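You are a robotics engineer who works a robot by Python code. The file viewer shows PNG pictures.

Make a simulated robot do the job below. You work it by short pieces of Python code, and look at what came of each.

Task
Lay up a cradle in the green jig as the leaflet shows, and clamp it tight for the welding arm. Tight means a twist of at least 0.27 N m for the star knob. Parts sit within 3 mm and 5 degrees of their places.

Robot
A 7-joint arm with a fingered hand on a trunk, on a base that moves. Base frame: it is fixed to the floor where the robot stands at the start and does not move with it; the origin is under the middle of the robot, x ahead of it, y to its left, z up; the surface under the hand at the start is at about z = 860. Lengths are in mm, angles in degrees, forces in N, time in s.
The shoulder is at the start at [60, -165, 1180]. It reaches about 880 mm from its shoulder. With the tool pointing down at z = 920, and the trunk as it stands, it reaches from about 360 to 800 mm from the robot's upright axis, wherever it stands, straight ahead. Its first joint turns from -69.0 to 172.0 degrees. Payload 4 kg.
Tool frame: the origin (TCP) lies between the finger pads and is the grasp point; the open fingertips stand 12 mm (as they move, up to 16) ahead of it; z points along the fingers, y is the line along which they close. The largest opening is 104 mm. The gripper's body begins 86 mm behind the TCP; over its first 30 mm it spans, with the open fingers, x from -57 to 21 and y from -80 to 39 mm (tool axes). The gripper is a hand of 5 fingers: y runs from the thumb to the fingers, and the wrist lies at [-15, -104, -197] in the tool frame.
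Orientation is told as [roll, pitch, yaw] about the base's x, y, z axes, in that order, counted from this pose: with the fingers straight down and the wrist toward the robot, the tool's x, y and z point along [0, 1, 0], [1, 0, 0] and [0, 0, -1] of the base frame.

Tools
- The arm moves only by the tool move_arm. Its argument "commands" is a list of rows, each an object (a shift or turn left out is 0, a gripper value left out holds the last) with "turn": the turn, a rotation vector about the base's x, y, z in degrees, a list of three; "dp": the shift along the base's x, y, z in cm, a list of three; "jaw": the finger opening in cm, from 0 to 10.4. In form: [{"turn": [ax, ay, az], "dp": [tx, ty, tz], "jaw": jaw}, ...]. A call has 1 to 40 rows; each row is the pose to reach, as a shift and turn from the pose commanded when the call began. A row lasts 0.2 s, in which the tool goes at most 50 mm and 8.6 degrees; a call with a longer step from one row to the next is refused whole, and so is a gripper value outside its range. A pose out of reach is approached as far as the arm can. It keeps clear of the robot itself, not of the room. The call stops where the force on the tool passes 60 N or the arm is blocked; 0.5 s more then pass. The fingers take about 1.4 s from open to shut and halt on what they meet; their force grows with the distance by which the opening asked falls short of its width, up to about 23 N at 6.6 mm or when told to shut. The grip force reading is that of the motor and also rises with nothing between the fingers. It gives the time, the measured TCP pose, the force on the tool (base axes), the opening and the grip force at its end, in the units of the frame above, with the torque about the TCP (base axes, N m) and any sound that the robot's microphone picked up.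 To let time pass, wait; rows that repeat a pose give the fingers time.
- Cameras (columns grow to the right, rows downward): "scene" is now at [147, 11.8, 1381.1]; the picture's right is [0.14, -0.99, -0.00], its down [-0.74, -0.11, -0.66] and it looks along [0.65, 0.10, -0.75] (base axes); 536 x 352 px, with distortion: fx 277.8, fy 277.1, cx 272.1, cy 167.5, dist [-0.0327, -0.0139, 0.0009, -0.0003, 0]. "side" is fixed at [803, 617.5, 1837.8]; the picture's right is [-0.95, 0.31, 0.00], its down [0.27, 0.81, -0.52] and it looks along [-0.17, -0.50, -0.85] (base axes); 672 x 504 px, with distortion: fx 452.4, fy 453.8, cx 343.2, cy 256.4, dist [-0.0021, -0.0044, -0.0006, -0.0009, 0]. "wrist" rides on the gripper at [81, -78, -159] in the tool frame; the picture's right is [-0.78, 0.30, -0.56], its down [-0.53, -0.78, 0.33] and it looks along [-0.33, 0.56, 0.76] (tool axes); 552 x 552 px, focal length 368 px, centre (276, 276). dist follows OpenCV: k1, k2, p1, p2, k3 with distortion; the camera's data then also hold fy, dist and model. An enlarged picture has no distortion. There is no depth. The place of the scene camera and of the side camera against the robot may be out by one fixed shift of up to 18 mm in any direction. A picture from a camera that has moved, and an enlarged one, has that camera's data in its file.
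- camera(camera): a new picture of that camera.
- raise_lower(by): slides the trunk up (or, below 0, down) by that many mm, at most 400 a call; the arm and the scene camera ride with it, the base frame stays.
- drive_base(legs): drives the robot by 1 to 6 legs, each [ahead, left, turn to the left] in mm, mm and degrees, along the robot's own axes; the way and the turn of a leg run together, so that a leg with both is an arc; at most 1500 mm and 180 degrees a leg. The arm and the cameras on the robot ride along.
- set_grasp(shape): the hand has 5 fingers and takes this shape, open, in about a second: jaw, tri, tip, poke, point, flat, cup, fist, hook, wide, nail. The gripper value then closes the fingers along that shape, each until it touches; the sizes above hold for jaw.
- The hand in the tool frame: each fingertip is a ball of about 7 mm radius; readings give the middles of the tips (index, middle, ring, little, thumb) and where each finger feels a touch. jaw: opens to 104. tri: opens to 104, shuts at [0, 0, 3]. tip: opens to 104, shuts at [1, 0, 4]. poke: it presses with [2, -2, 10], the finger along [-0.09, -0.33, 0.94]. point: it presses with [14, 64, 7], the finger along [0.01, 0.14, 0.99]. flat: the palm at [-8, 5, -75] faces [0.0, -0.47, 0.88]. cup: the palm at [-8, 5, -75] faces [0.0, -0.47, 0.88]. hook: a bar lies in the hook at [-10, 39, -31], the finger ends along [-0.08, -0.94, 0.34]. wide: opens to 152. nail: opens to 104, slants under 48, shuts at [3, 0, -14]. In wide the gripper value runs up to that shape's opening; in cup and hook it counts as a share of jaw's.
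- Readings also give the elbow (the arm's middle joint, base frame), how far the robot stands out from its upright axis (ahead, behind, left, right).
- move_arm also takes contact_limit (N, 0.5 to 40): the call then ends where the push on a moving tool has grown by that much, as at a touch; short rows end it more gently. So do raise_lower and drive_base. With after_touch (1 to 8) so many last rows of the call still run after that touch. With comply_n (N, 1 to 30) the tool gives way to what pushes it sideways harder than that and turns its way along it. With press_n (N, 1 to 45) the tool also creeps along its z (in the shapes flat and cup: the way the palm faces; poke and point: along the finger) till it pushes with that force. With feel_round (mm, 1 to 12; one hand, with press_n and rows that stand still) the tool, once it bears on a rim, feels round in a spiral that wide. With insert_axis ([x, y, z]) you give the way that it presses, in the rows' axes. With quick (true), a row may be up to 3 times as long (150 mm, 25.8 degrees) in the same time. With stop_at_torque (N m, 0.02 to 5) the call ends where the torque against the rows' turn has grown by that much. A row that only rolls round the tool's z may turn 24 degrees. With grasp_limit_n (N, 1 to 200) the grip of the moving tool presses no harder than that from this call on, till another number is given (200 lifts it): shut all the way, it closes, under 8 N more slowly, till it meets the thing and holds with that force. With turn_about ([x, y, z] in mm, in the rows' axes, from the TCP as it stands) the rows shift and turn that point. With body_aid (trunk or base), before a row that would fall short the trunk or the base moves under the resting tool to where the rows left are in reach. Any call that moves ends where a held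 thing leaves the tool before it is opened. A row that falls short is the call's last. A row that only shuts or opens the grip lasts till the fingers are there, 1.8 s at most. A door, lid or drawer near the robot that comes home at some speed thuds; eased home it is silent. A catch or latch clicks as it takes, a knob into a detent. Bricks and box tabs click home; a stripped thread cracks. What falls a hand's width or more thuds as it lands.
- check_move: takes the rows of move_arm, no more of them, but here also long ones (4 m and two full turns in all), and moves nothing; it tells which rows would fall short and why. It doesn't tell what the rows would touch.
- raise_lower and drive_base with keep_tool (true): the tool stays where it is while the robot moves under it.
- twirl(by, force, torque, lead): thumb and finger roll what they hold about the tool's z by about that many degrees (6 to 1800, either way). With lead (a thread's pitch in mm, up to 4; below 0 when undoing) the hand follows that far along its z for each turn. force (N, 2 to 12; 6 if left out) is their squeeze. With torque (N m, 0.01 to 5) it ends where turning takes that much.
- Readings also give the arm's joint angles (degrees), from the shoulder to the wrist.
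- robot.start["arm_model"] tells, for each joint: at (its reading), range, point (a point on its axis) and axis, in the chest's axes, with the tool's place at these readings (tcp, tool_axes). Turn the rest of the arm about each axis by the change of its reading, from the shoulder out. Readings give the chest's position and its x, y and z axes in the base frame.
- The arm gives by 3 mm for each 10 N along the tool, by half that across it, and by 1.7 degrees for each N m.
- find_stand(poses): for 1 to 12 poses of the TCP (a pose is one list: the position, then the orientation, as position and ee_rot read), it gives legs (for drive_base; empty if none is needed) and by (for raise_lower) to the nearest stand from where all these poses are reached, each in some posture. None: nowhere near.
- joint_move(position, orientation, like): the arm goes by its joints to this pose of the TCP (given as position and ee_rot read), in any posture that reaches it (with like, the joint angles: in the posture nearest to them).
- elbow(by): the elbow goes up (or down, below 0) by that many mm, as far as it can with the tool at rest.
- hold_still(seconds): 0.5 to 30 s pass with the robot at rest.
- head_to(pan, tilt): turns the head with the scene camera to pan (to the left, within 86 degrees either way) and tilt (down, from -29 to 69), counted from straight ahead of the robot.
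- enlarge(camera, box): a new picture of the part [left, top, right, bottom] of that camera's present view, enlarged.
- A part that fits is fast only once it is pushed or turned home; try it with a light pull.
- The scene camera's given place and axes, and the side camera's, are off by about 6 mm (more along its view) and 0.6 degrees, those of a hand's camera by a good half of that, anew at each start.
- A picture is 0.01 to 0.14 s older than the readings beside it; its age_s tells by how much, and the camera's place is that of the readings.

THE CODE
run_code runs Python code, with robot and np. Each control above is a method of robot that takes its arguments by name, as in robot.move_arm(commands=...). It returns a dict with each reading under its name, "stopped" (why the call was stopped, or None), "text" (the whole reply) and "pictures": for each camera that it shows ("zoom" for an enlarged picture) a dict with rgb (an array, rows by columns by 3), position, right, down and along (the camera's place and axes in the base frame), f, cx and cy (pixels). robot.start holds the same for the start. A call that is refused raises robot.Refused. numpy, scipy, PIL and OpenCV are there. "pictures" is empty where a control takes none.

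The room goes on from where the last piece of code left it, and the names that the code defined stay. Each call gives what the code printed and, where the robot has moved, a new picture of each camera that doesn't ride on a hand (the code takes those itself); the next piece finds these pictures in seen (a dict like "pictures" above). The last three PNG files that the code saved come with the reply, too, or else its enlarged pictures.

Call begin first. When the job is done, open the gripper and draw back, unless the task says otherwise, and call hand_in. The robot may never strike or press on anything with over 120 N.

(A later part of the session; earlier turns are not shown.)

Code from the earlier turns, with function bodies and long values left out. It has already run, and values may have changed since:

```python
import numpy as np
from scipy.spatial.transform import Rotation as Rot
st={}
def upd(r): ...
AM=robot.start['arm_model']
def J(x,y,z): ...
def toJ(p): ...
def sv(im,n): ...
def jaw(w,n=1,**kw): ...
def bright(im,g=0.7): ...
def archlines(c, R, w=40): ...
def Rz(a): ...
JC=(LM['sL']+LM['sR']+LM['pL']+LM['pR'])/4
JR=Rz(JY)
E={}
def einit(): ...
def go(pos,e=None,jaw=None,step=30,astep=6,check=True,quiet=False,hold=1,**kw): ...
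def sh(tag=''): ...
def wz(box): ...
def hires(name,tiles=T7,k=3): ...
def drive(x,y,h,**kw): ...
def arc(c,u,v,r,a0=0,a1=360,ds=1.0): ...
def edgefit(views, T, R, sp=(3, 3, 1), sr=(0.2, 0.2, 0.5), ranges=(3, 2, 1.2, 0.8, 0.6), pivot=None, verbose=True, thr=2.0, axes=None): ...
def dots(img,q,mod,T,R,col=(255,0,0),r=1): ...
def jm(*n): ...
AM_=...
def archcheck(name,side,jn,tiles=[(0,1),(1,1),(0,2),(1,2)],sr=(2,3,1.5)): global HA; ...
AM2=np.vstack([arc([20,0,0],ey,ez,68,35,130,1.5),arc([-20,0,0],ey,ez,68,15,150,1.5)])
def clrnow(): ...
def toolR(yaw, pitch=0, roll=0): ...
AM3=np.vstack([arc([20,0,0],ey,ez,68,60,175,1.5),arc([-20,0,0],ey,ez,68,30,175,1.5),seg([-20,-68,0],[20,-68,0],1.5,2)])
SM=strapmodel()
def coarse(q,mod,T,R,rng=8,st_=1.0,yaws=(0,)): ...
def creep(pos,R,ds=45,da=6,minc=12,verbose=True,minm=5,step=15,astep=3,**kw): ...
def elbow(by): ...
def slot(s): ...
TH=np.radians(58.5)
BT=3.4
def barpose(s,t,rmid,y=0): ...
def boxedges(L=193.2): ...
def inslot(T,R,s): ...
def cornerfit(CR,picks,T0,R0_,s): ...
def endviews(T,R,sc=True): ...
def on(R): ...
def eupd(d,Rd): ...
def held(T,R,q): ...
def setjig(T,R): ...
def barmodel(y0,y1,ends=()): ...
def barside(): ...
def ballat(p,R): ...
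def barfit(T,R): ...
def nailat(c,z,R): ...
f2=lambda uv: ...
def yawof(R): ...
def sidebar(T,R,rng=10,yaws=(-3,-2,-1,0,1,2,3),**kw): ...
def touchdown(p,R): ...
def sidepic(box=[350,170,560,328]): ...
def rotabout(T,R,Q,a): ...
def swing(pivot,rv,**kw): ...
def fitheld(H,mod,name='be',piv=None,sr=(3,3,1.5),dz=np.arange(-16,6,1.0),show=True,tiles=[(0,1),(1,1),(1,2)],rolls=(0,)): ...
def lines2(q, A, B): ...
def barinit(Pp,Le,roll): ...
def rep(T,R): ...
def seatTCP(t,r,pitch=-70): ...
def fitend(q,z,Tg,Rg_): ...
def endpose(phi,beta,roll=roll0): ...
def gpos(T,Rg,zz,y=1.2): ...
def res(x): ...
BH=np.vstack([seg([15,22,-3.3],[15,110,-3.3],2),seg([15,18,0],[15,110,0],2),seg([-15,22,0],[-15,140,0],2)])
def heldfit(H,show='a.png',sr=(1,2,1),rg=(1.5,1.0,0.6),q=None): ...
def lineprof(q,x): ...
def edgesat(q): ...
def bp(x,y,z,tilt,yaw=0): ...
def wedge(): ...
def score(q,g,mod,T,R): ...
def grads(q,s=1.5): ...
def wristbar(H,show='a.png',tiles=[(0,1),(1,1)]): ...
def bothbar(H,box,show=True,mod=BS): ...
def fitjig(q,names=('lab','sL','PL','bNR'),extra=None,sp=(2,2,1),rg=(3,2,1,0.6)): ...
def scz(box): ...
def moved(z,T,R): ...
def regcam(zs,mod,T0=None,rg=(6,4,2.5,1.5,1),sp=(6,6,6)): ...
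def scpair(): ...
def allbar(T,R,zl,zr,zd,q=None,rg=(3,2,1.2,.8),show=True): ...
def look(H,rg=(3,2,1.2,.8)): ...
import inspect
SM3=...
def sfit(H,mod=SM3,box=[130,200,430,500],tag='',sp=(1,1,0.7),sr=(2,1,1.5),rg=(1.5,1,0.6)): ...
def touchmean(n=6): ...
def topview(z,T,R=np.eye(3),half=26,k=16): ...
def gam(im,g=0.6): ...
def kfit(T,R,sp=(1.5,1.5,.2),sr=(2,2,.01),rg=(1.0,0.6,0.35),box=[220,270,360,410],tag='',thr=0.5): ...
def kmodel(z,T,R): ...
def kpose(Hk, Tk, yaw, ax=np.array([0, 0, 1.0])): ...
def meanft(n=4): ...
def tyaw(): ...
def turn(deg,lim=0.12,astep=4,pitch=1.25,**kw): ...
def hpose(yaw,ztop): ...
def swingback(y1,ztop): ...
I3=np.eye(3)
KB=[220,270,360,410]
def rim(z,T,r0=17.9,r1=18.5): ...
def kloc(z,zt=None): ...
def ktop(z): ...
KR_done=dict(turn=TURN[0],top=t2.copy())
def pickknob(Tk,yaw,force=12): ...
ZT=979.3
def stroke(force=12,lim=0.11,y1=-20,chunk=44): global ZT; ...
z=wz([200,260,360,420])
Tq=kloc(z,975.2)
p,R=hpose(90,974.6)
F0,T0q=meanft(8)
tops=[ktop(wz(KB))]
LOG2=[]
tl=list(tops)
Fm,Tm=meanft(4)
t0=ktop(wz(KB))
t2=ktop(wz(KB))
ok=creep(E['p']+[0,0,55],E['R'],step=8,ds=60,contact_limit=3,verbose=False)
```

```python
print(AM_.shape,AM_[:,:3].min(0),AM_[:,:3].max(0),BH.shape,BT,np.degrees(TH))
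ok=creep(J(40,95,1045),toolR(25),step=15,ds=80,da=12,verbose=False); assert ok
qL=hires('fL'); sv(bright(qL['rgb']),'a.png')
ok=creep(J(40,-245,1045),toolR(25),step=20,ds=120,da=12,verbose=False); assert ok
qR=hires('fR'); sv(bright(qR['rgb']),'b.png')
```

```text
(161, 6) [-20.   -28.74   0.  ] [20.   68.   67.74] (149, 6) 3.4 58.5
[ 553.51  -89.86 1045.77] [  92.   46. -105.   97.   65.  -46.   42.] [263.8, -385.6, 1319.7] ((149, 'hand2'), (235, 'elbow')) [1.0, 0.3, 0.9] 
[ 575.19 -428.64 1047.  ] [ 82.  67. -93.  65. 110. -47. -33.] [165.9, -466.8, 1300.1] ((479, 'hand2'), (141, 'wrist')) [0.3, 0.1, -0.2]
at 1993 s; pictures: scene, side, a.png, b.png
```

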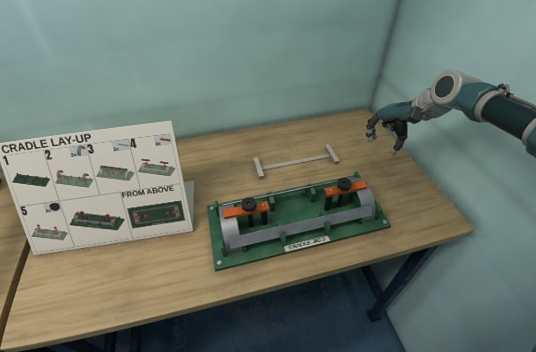

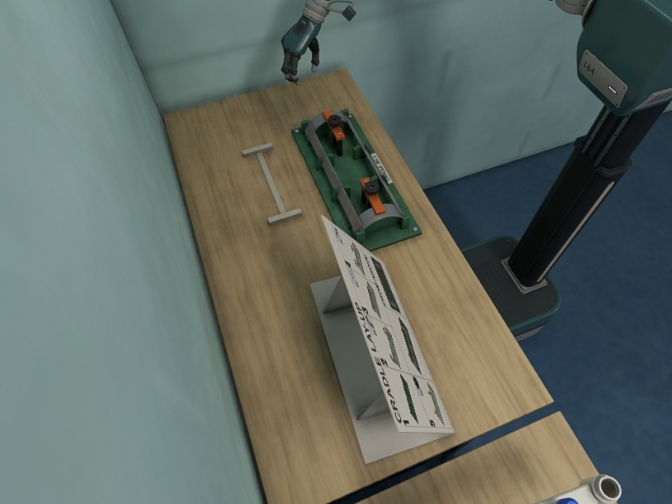

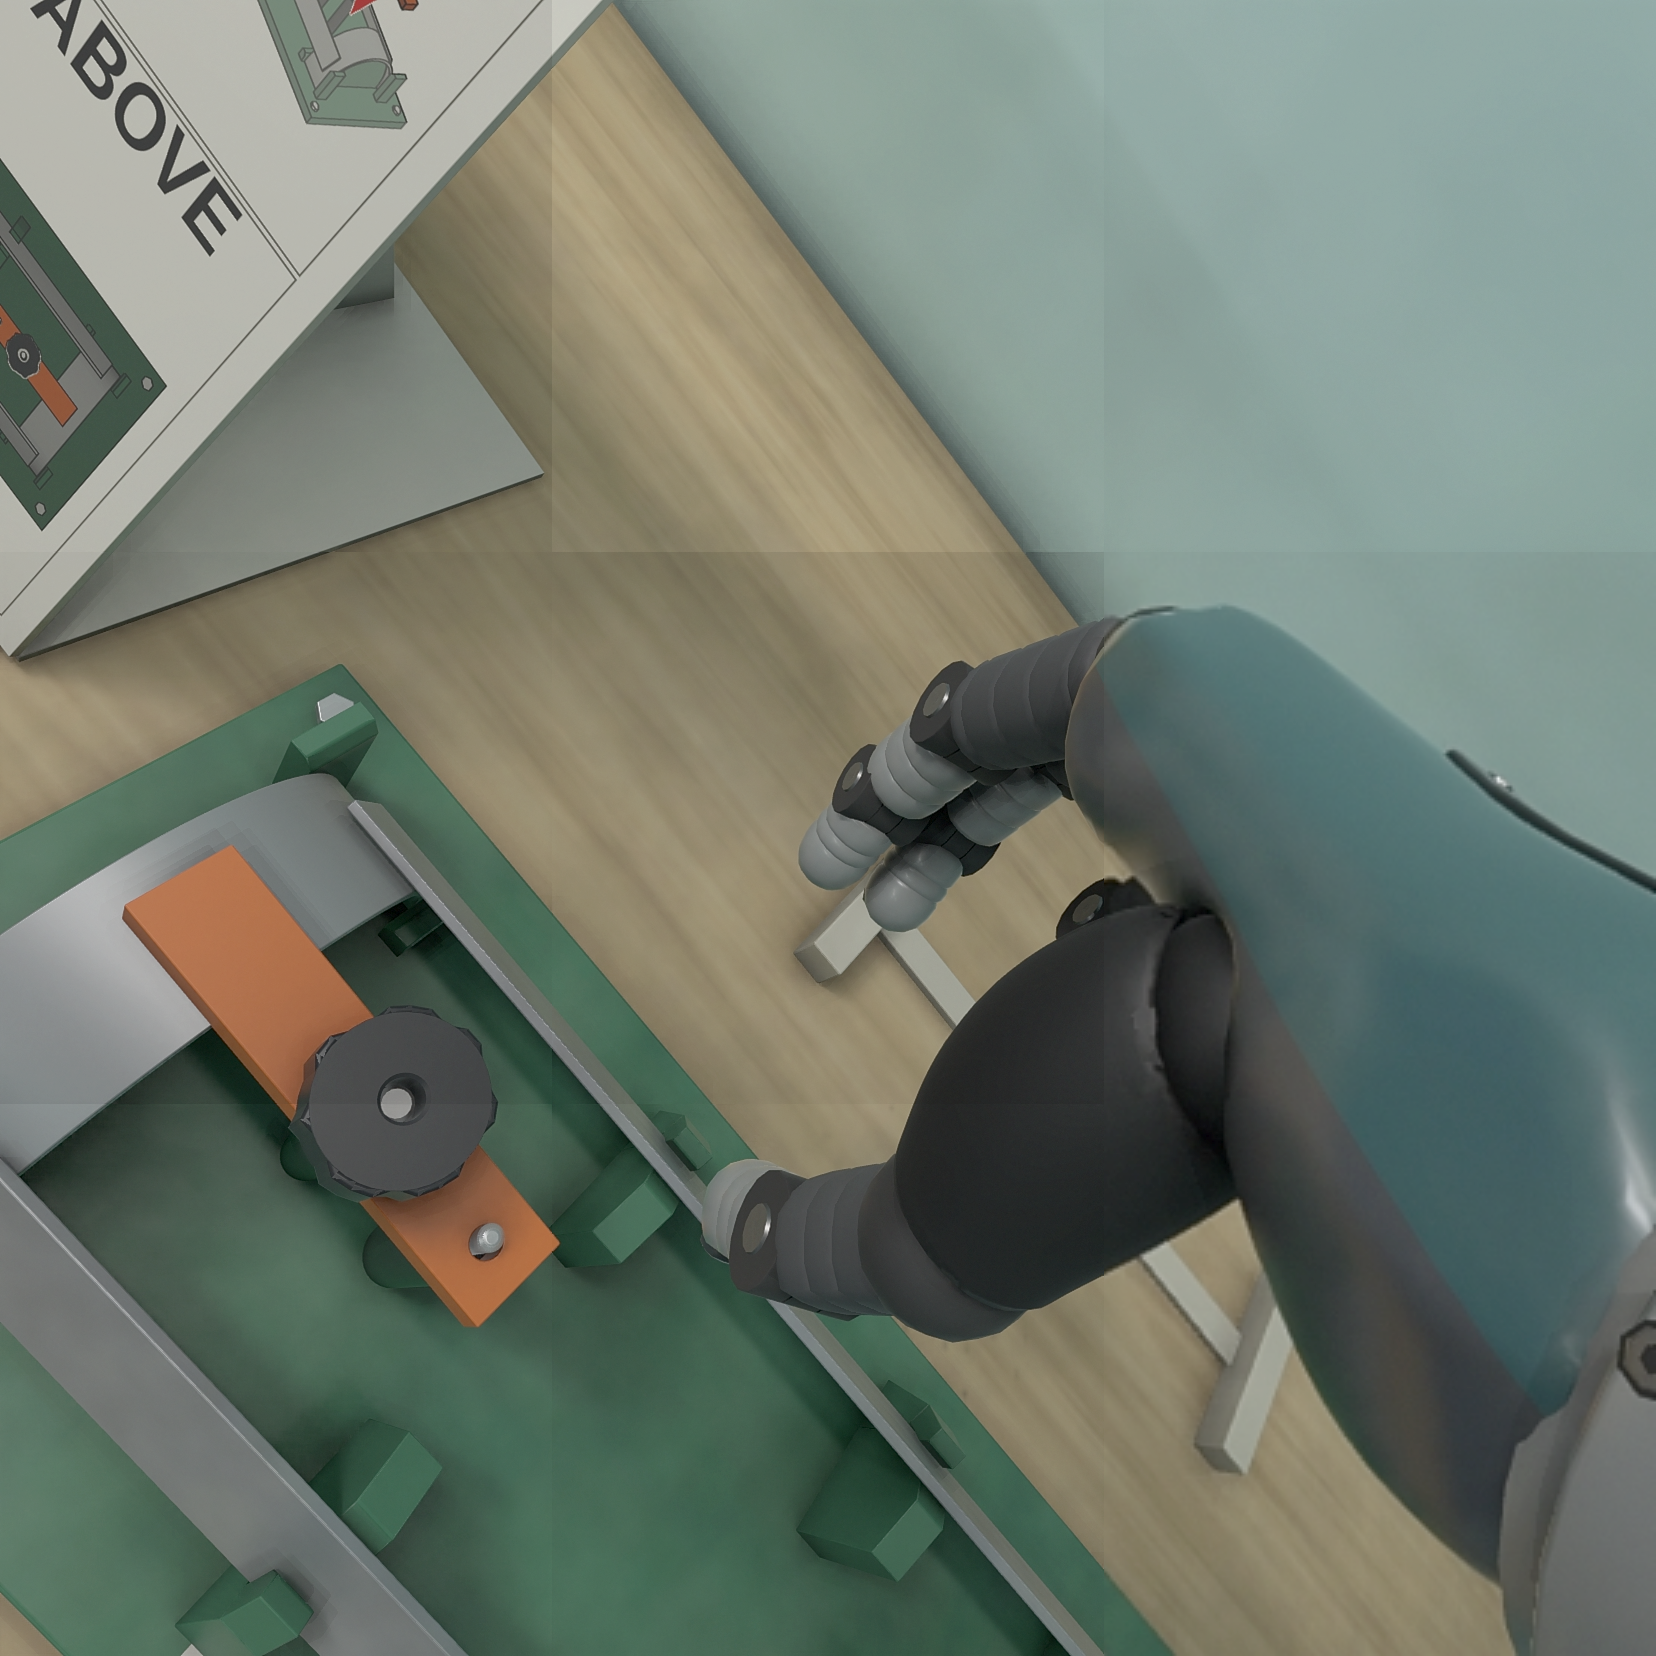

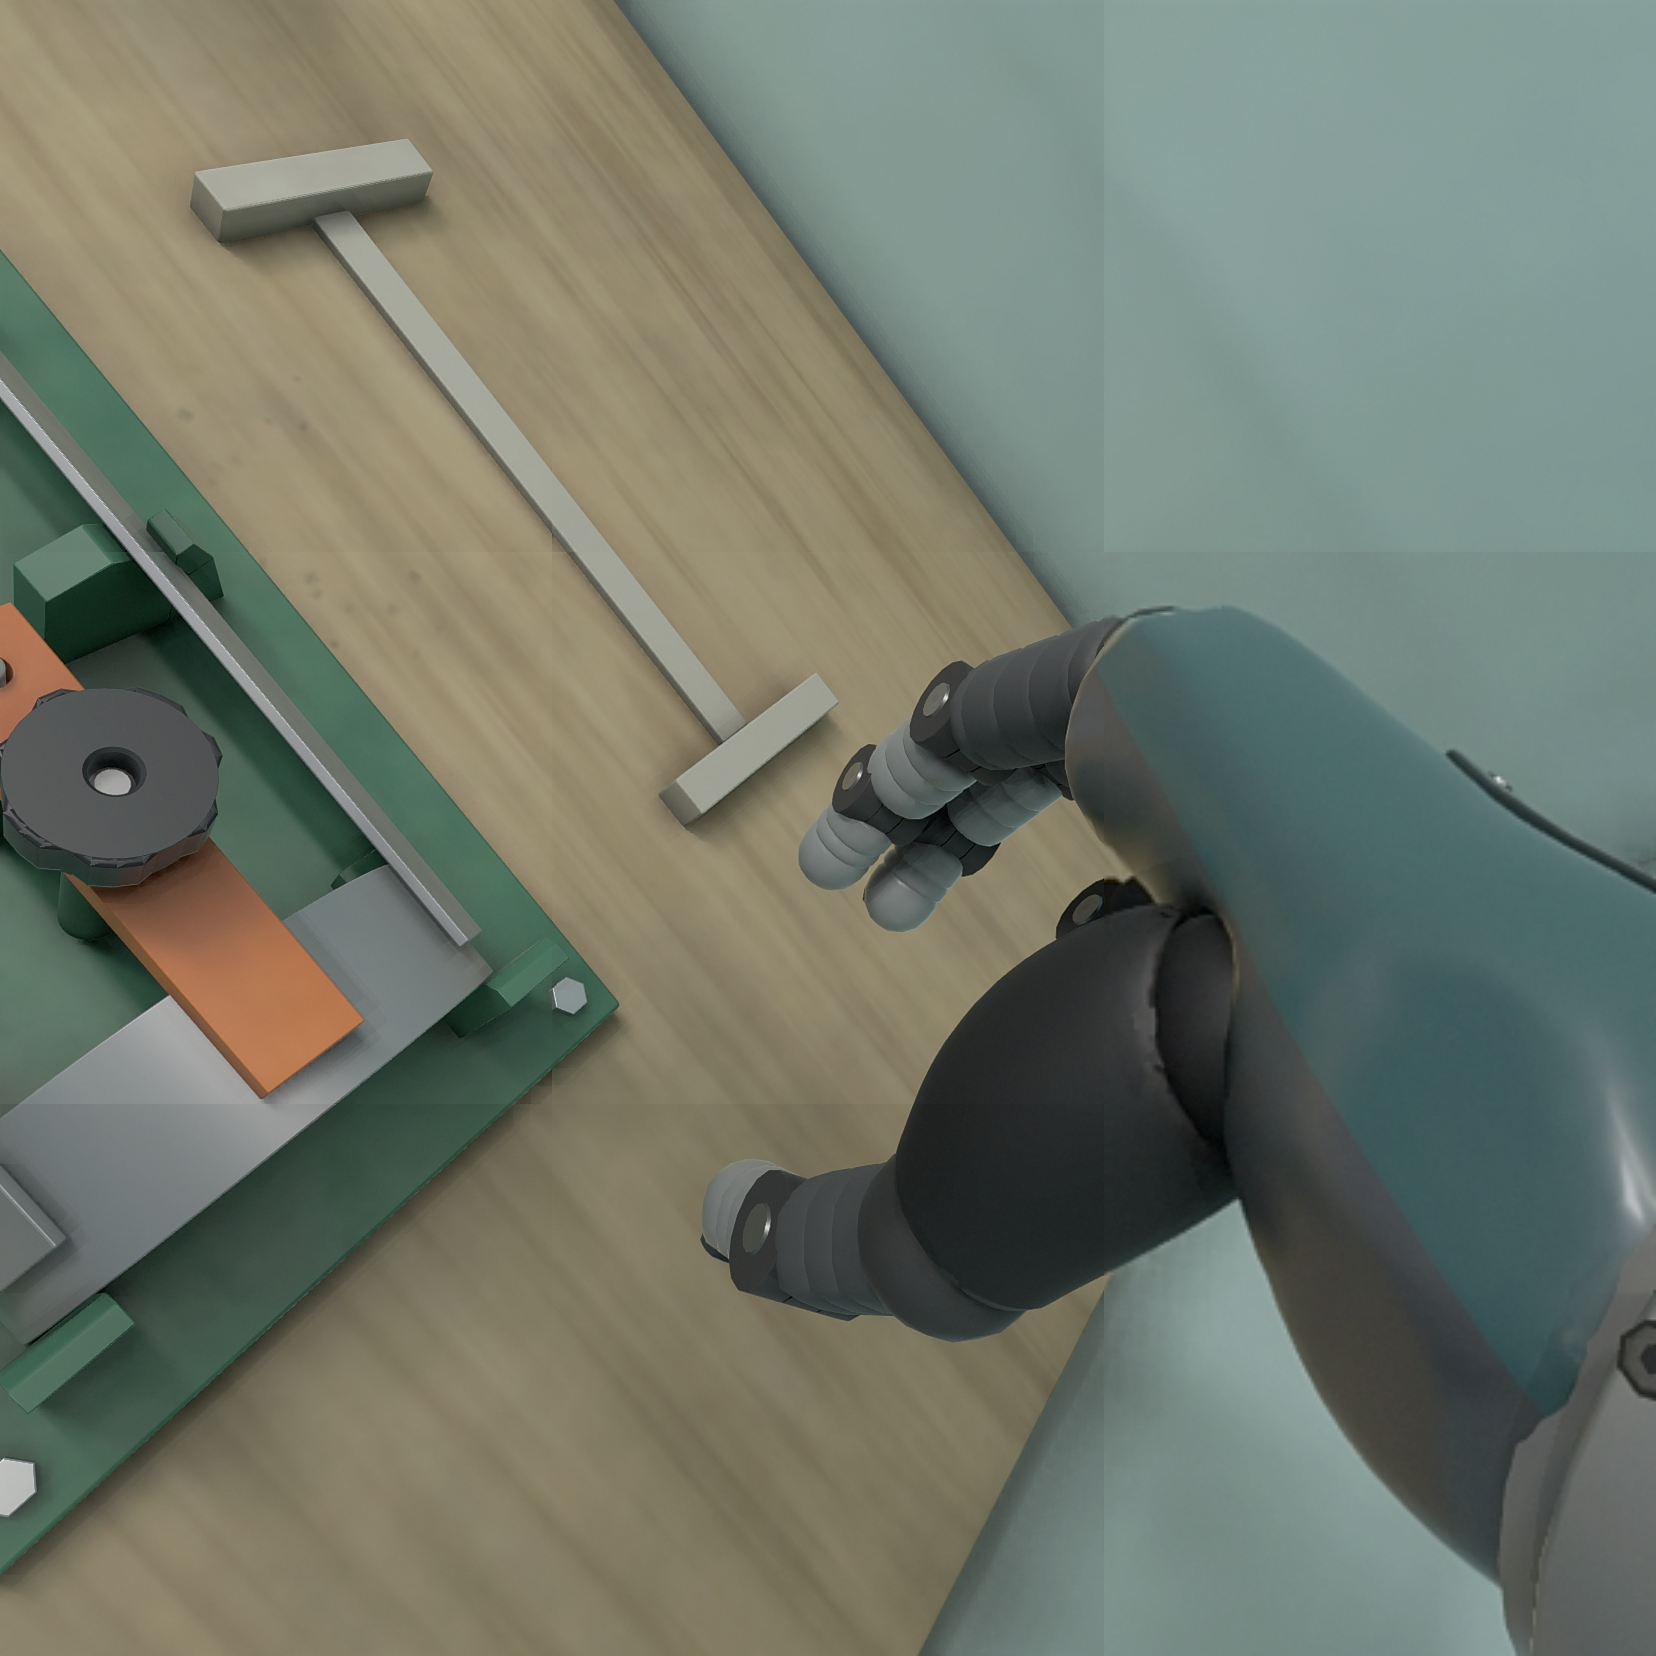

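```python
ok=creep(J(-10,-205,1045),toolR(10),step=20,ds=120,da=16,verbose=False); assert ok
qR2=hires('fR2')
ok=creep(J(-15,135,1045),toolR(10),step=20,ds=120,da=16,verbose=False); assert ok
qL2=hires('fL2')
def endcheck(q,s,names):
    m=jm(*names); T0,_=coarse(q,m,JC,JR,rng=4)
    Tj,Rj=edgefit([(q,m)],T0,JR,sp=(2,2,.5),sr=(.1,.1,.3),pivot=[0,170*s,900],ranges=(1.5,1,.6),thr=1,verbose=False); setjig(Tj,Rj)
    im=bright(q['rgb']); dots(im,q,m,Tj,Rj,(255,255,0))
    sm=np.vstack([SM3[np.hypot(SM3[:,0],SM3[:,1])>26],SM[SM[:,0]>28]])
    T,R=edgefit([(q,sm)],J(0,128.1*s,949.7),JR@Rz(-90*s),sp=(2,2,.4),sr=(1,1,2),ranges=(2.5,1.5,.6),verbose=False); dots(im,q,sm,T,R,(0,255,0))
    print('strap',toJ(T),'ends',toJ(T+R@[-66,0,0]),toJ(T+R@[48,0,0]),np.round(Rot.from_matrix(Rz(90*s)@JR.T@R).as_euler('xyz',degrees=True),1))
    am_=np.vstack([arc([0,y,0],[1,0,0],[0,0,1],68,a0,a1,2) for y in (-20,20) for a0,a1 in ((52,75),(105,128))])
    T,R=edgefit([(q,am_)],J(0,185*s,871.7),JR,sp=(.5,2,.3),sr=(1,.1,1),ranges=(2.5,1.5,.6),thr=1,verbose=False); dots(im,q,am_,T,R,(255,0,0))
    print('arch crown',toJ(T+R@[0,0,68]),np.round(Rot.from_matrix(JR.T@R).as_euler('xyz',degrees=True),1))
    T=J(0,128.1*s,973.7); T,R=edgefit([(q,kmodel(q,T,I3))],T,I3,sp=(1,1,.5),sr=(.1,.1,.01),ranges=(1.5,.8,.4),thr=.7,verbose=False); print('knob top',toJ(T)); tv=gam(topview(q,T,I3,22,9),.55)
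    for sd in (-1,1):
        T,R=barpose(sd,1.0,69.5); be=boxedges(); P=T+be[:,:3]@R.T; keep=(np.array([toJ(p)[1] for p in P])*s>80)
        # only the edges that this camera sees: upper edge of outer face, upper edge of inner face, end of outer face
        up=-15*sd
        be=be[keep&((np.abs(be[:,0]-up)<.01)|((np.abs(be[:,1])>193)&(sd==-1)))]
        T,R=edgefit([(q,be)],T,R,sp=(1.5,2,1),sr=(.2,.5,.2),ranges=(2,1,.6),thr=1,verbose=False,pivot=[0,150*s,0]); dots(im,q,be,T,R,(0,255,255))
        print('bar',sd,end=' '); inslot(T,R,sd)
    return im,tv
imL,tvL=endcheck(qL2,1,('bNL','bFL')); imR,tvR=endcheck(qR2,-1,('bNR','bFR'))
sv(imL[450:1656,0:1100],'a.png'); sv(imR[450:1656,0:1100],'b.png'); sv(np.hstack([t2,tvL,KR_done['top'],tvR]),'c.png')
```

```text
[ 520.31 -392.56 1047.91] [  91.   78. -103.   91.   84.  -42.   10.] [112.2, -491.0, 1317.9] ((464, 'hand2'), (137, 'elbow')) [-0.2, -1.1, 0.0] 
[ 494.53  -52.05 1044.64] [  86.   44. -100.  111.   47.  -65.   73.] [274.0, -377.4, 1307.7] ((145, 'hand2'), (247, 'elbow')) [0.7, 0.9, 0.5] 
strap [  0.17 127.89 949.7 ] ends [  2.34 193.85 949.07] [ -1.41  79.92 950.16] [-0.5 -0.6 -1.9]
arch crown [  0.2  184.89 939.71] [ 0.  -0.   0.1]
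knob top [ -0.52 128.55 973.72]
bar -1 (r,t,y): [(69.4, 1.2, 193.9), (69.4, 1.2, 60.7), (69.4, 1.3, 0.7), (69.3, 1.3, -59.3), (69.3, 1.4, -192.5)] tilt 58.4
bar 1 (r,t,y): [(70.2, 0.6, 192.7), (70.1, 0.6, 59.5), (70.1, 0.6, -0.5), (70.1, 0.6, -60.5), (70.1, 0.6, -193.7)] tilt 58.6
strap [  -0.22 -128.52  949.3 ] ends [  -0.22 -194.52  948.56] [ -0.22 -80.53 949.84] [ 0.6 -0.6 -0. ]
arch crown [   0.3  -184.64  939.78] [-0.1  0.   0.5]
knob top [  -0.81 -128.5   972.83]
bar -1 (r,t,y): [(70.1, 2.1, 194.0), (70.0, 2.1, 60.8), (69.9, 2.1, 0.8), (69.9, 2.0, -59.2), (69.8, 2.0, -192.4)] tilt 58.3
bar 1 (r,t,y): [(69.6, 1.5, 193.5), (69.6, 1.5, 60.3), (69.6, 1.5, 0.3), (69.6, 1.4, -59.7), (69.6, 1.4, -192.9)] tilt 58.5
at 2001 s; pictures: scene, side, a.png, b.png, c.png
```

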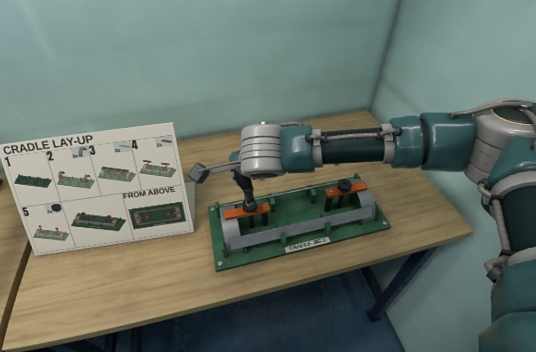

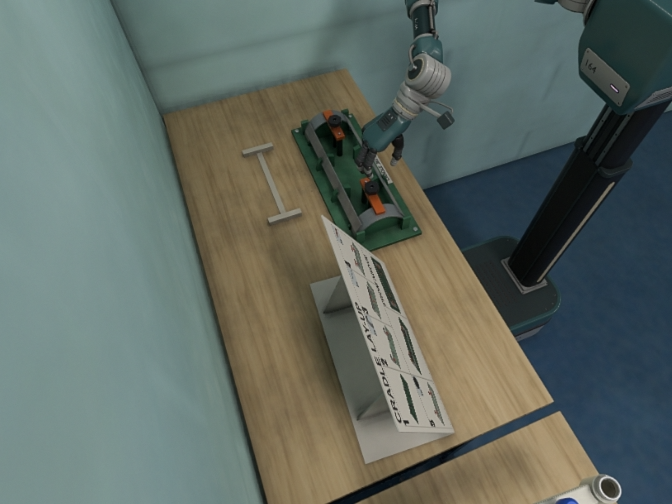

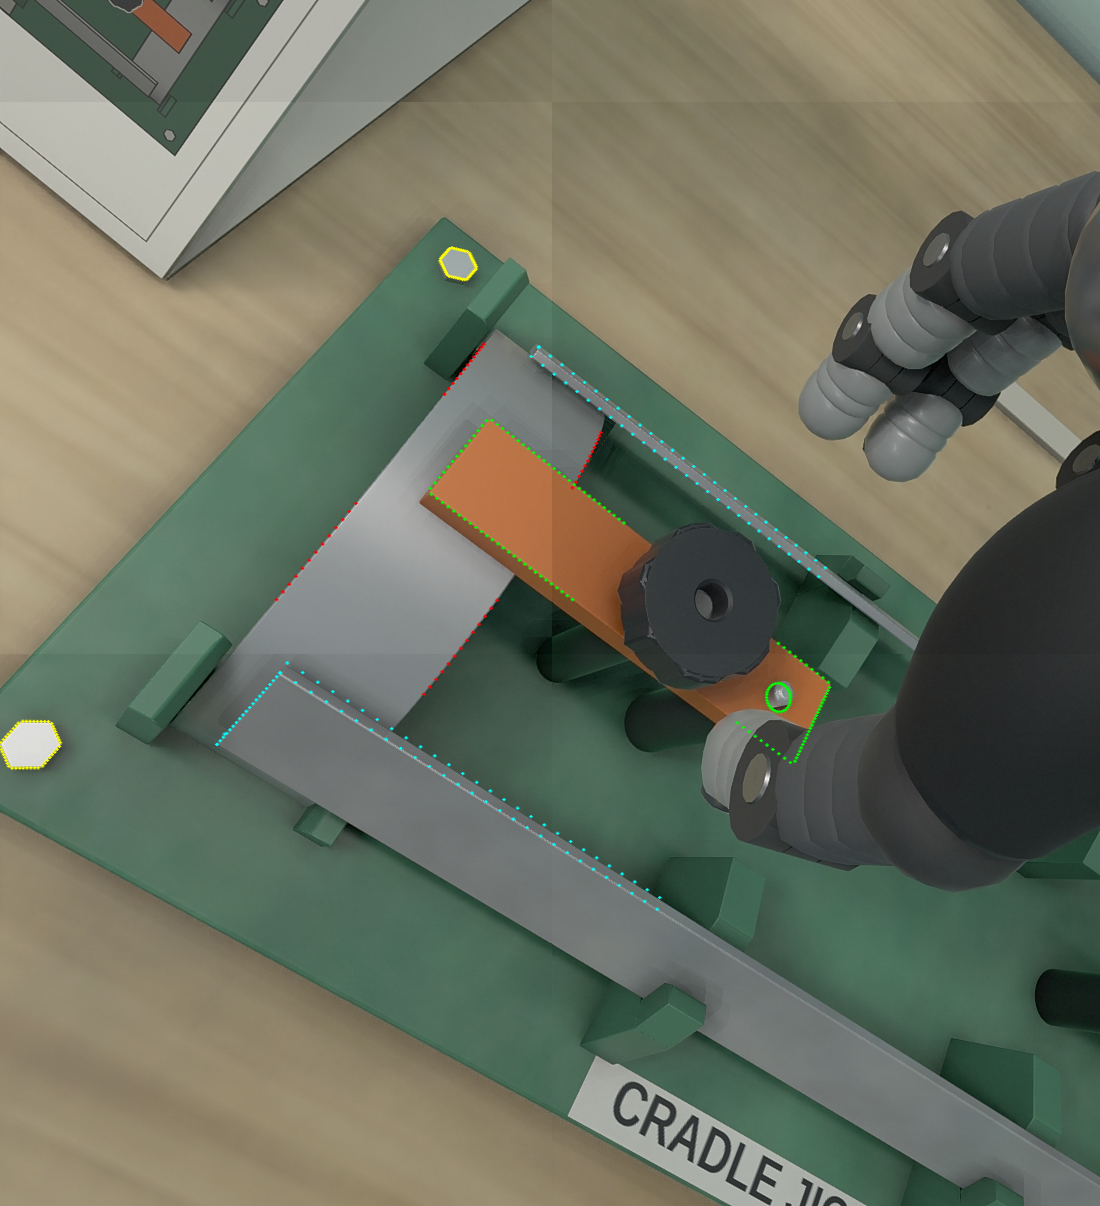

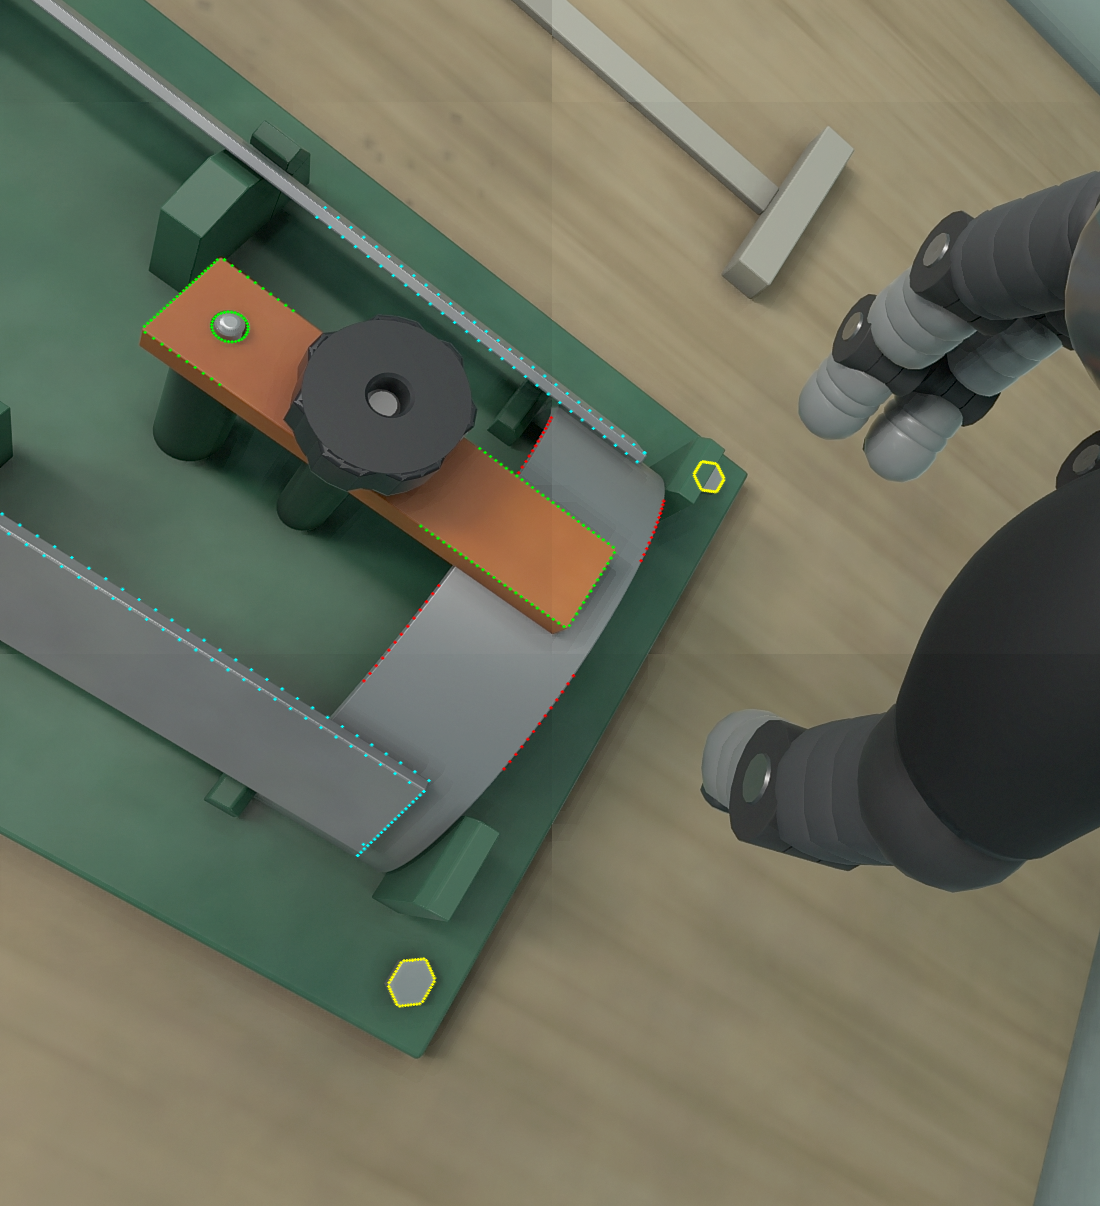

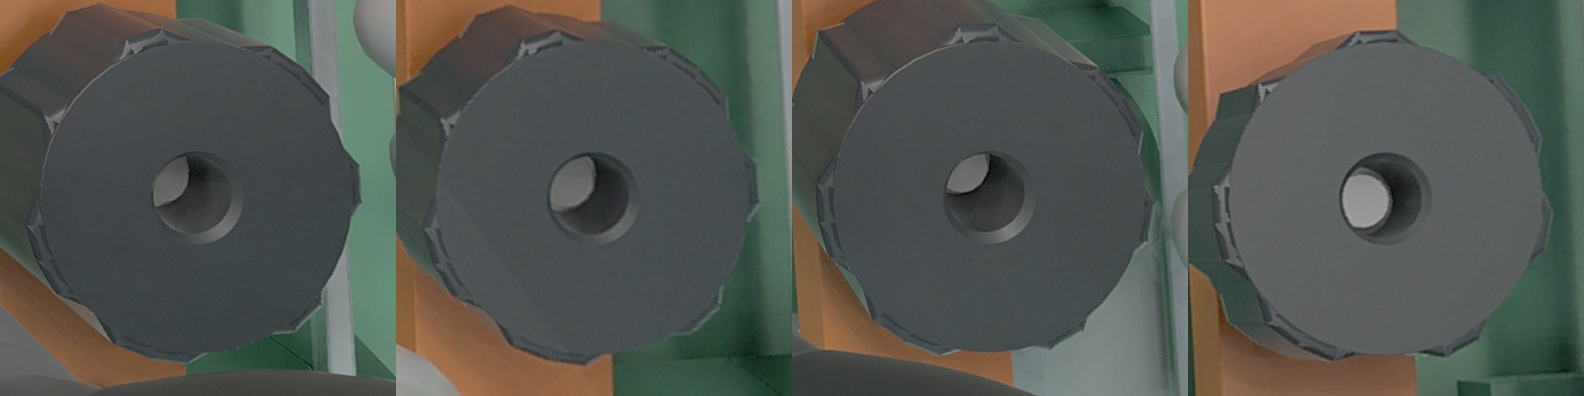

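```python
ok=creep([480,-170,1110],toolR(10),step=20,ds=140,verbose=False); assert ok
jaw(100,2)
drive(-260,-20,3.4)
upd(robot.hold_still(seconds=3)); sh(); print(clrnow())
z=sidepic([220,90,440,270]); sv(bright(z['rgb']),'a.png')
z=scz([190,130,380,255]); sv(bright(z['rgb']),'b.png')
```

```text
[ 480.69 -170.5  1110.45] [ 90.  64. -96. 117.  58. -62.  56.] [187.0, -455.5, 1335.6] ((270, 'hand2'), (170, 'elbow')) [-0.2, 0.2, -0.4] 
drive est [ 289.29 -185.84 1110.17] [0.07 0.08 9.47] F [-0.7, -0.1, -0.9] T [-0.01, 0.01, 0.03] open 96.0 ff 0.0 stop None 
base [-262.2, -16.9, 3.1]
 est [ 289.29 -185.84 1110.17] [0.07 0.08 9.47] F [-0.5, -0.4, 0.3] T [0.0, -0.02, -0.02] open 96.0 ff 0.1 stop None {'mean force': [0.16, 0.07, 0.1]}
((376, 'hand1'), (169, 'elbow'))
at 2009 s; pictures: scene, side, a.png, b.png
```

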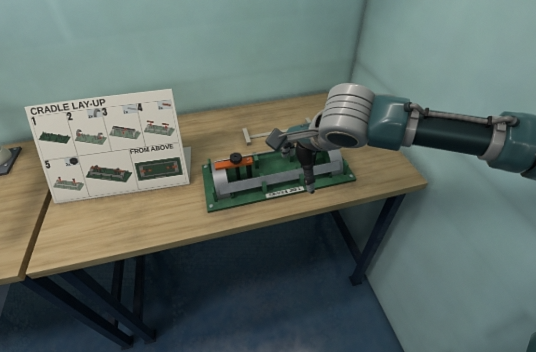

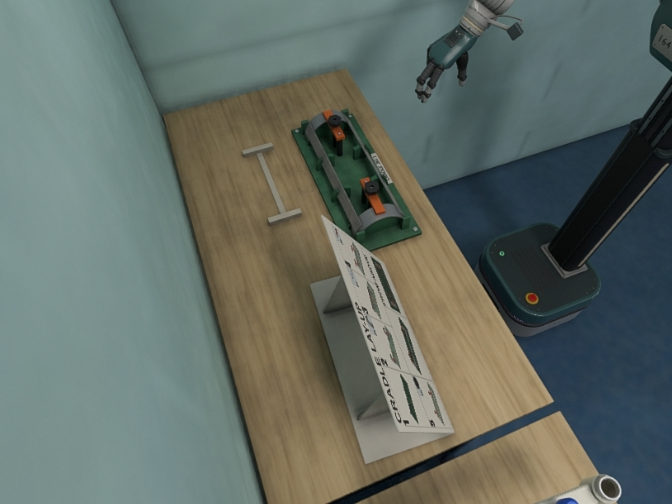

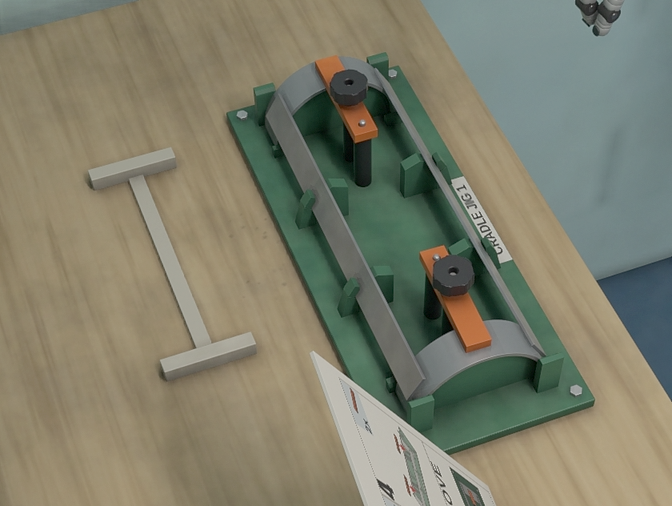

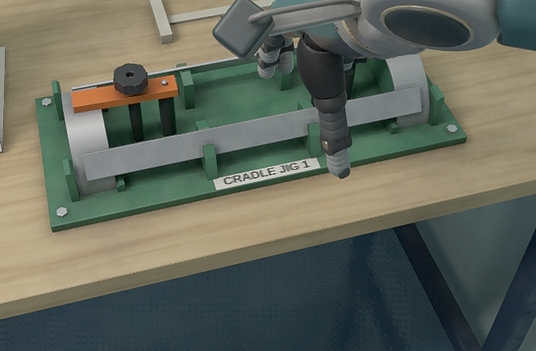

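Request:
hand_in()

```text
Handed in.
```

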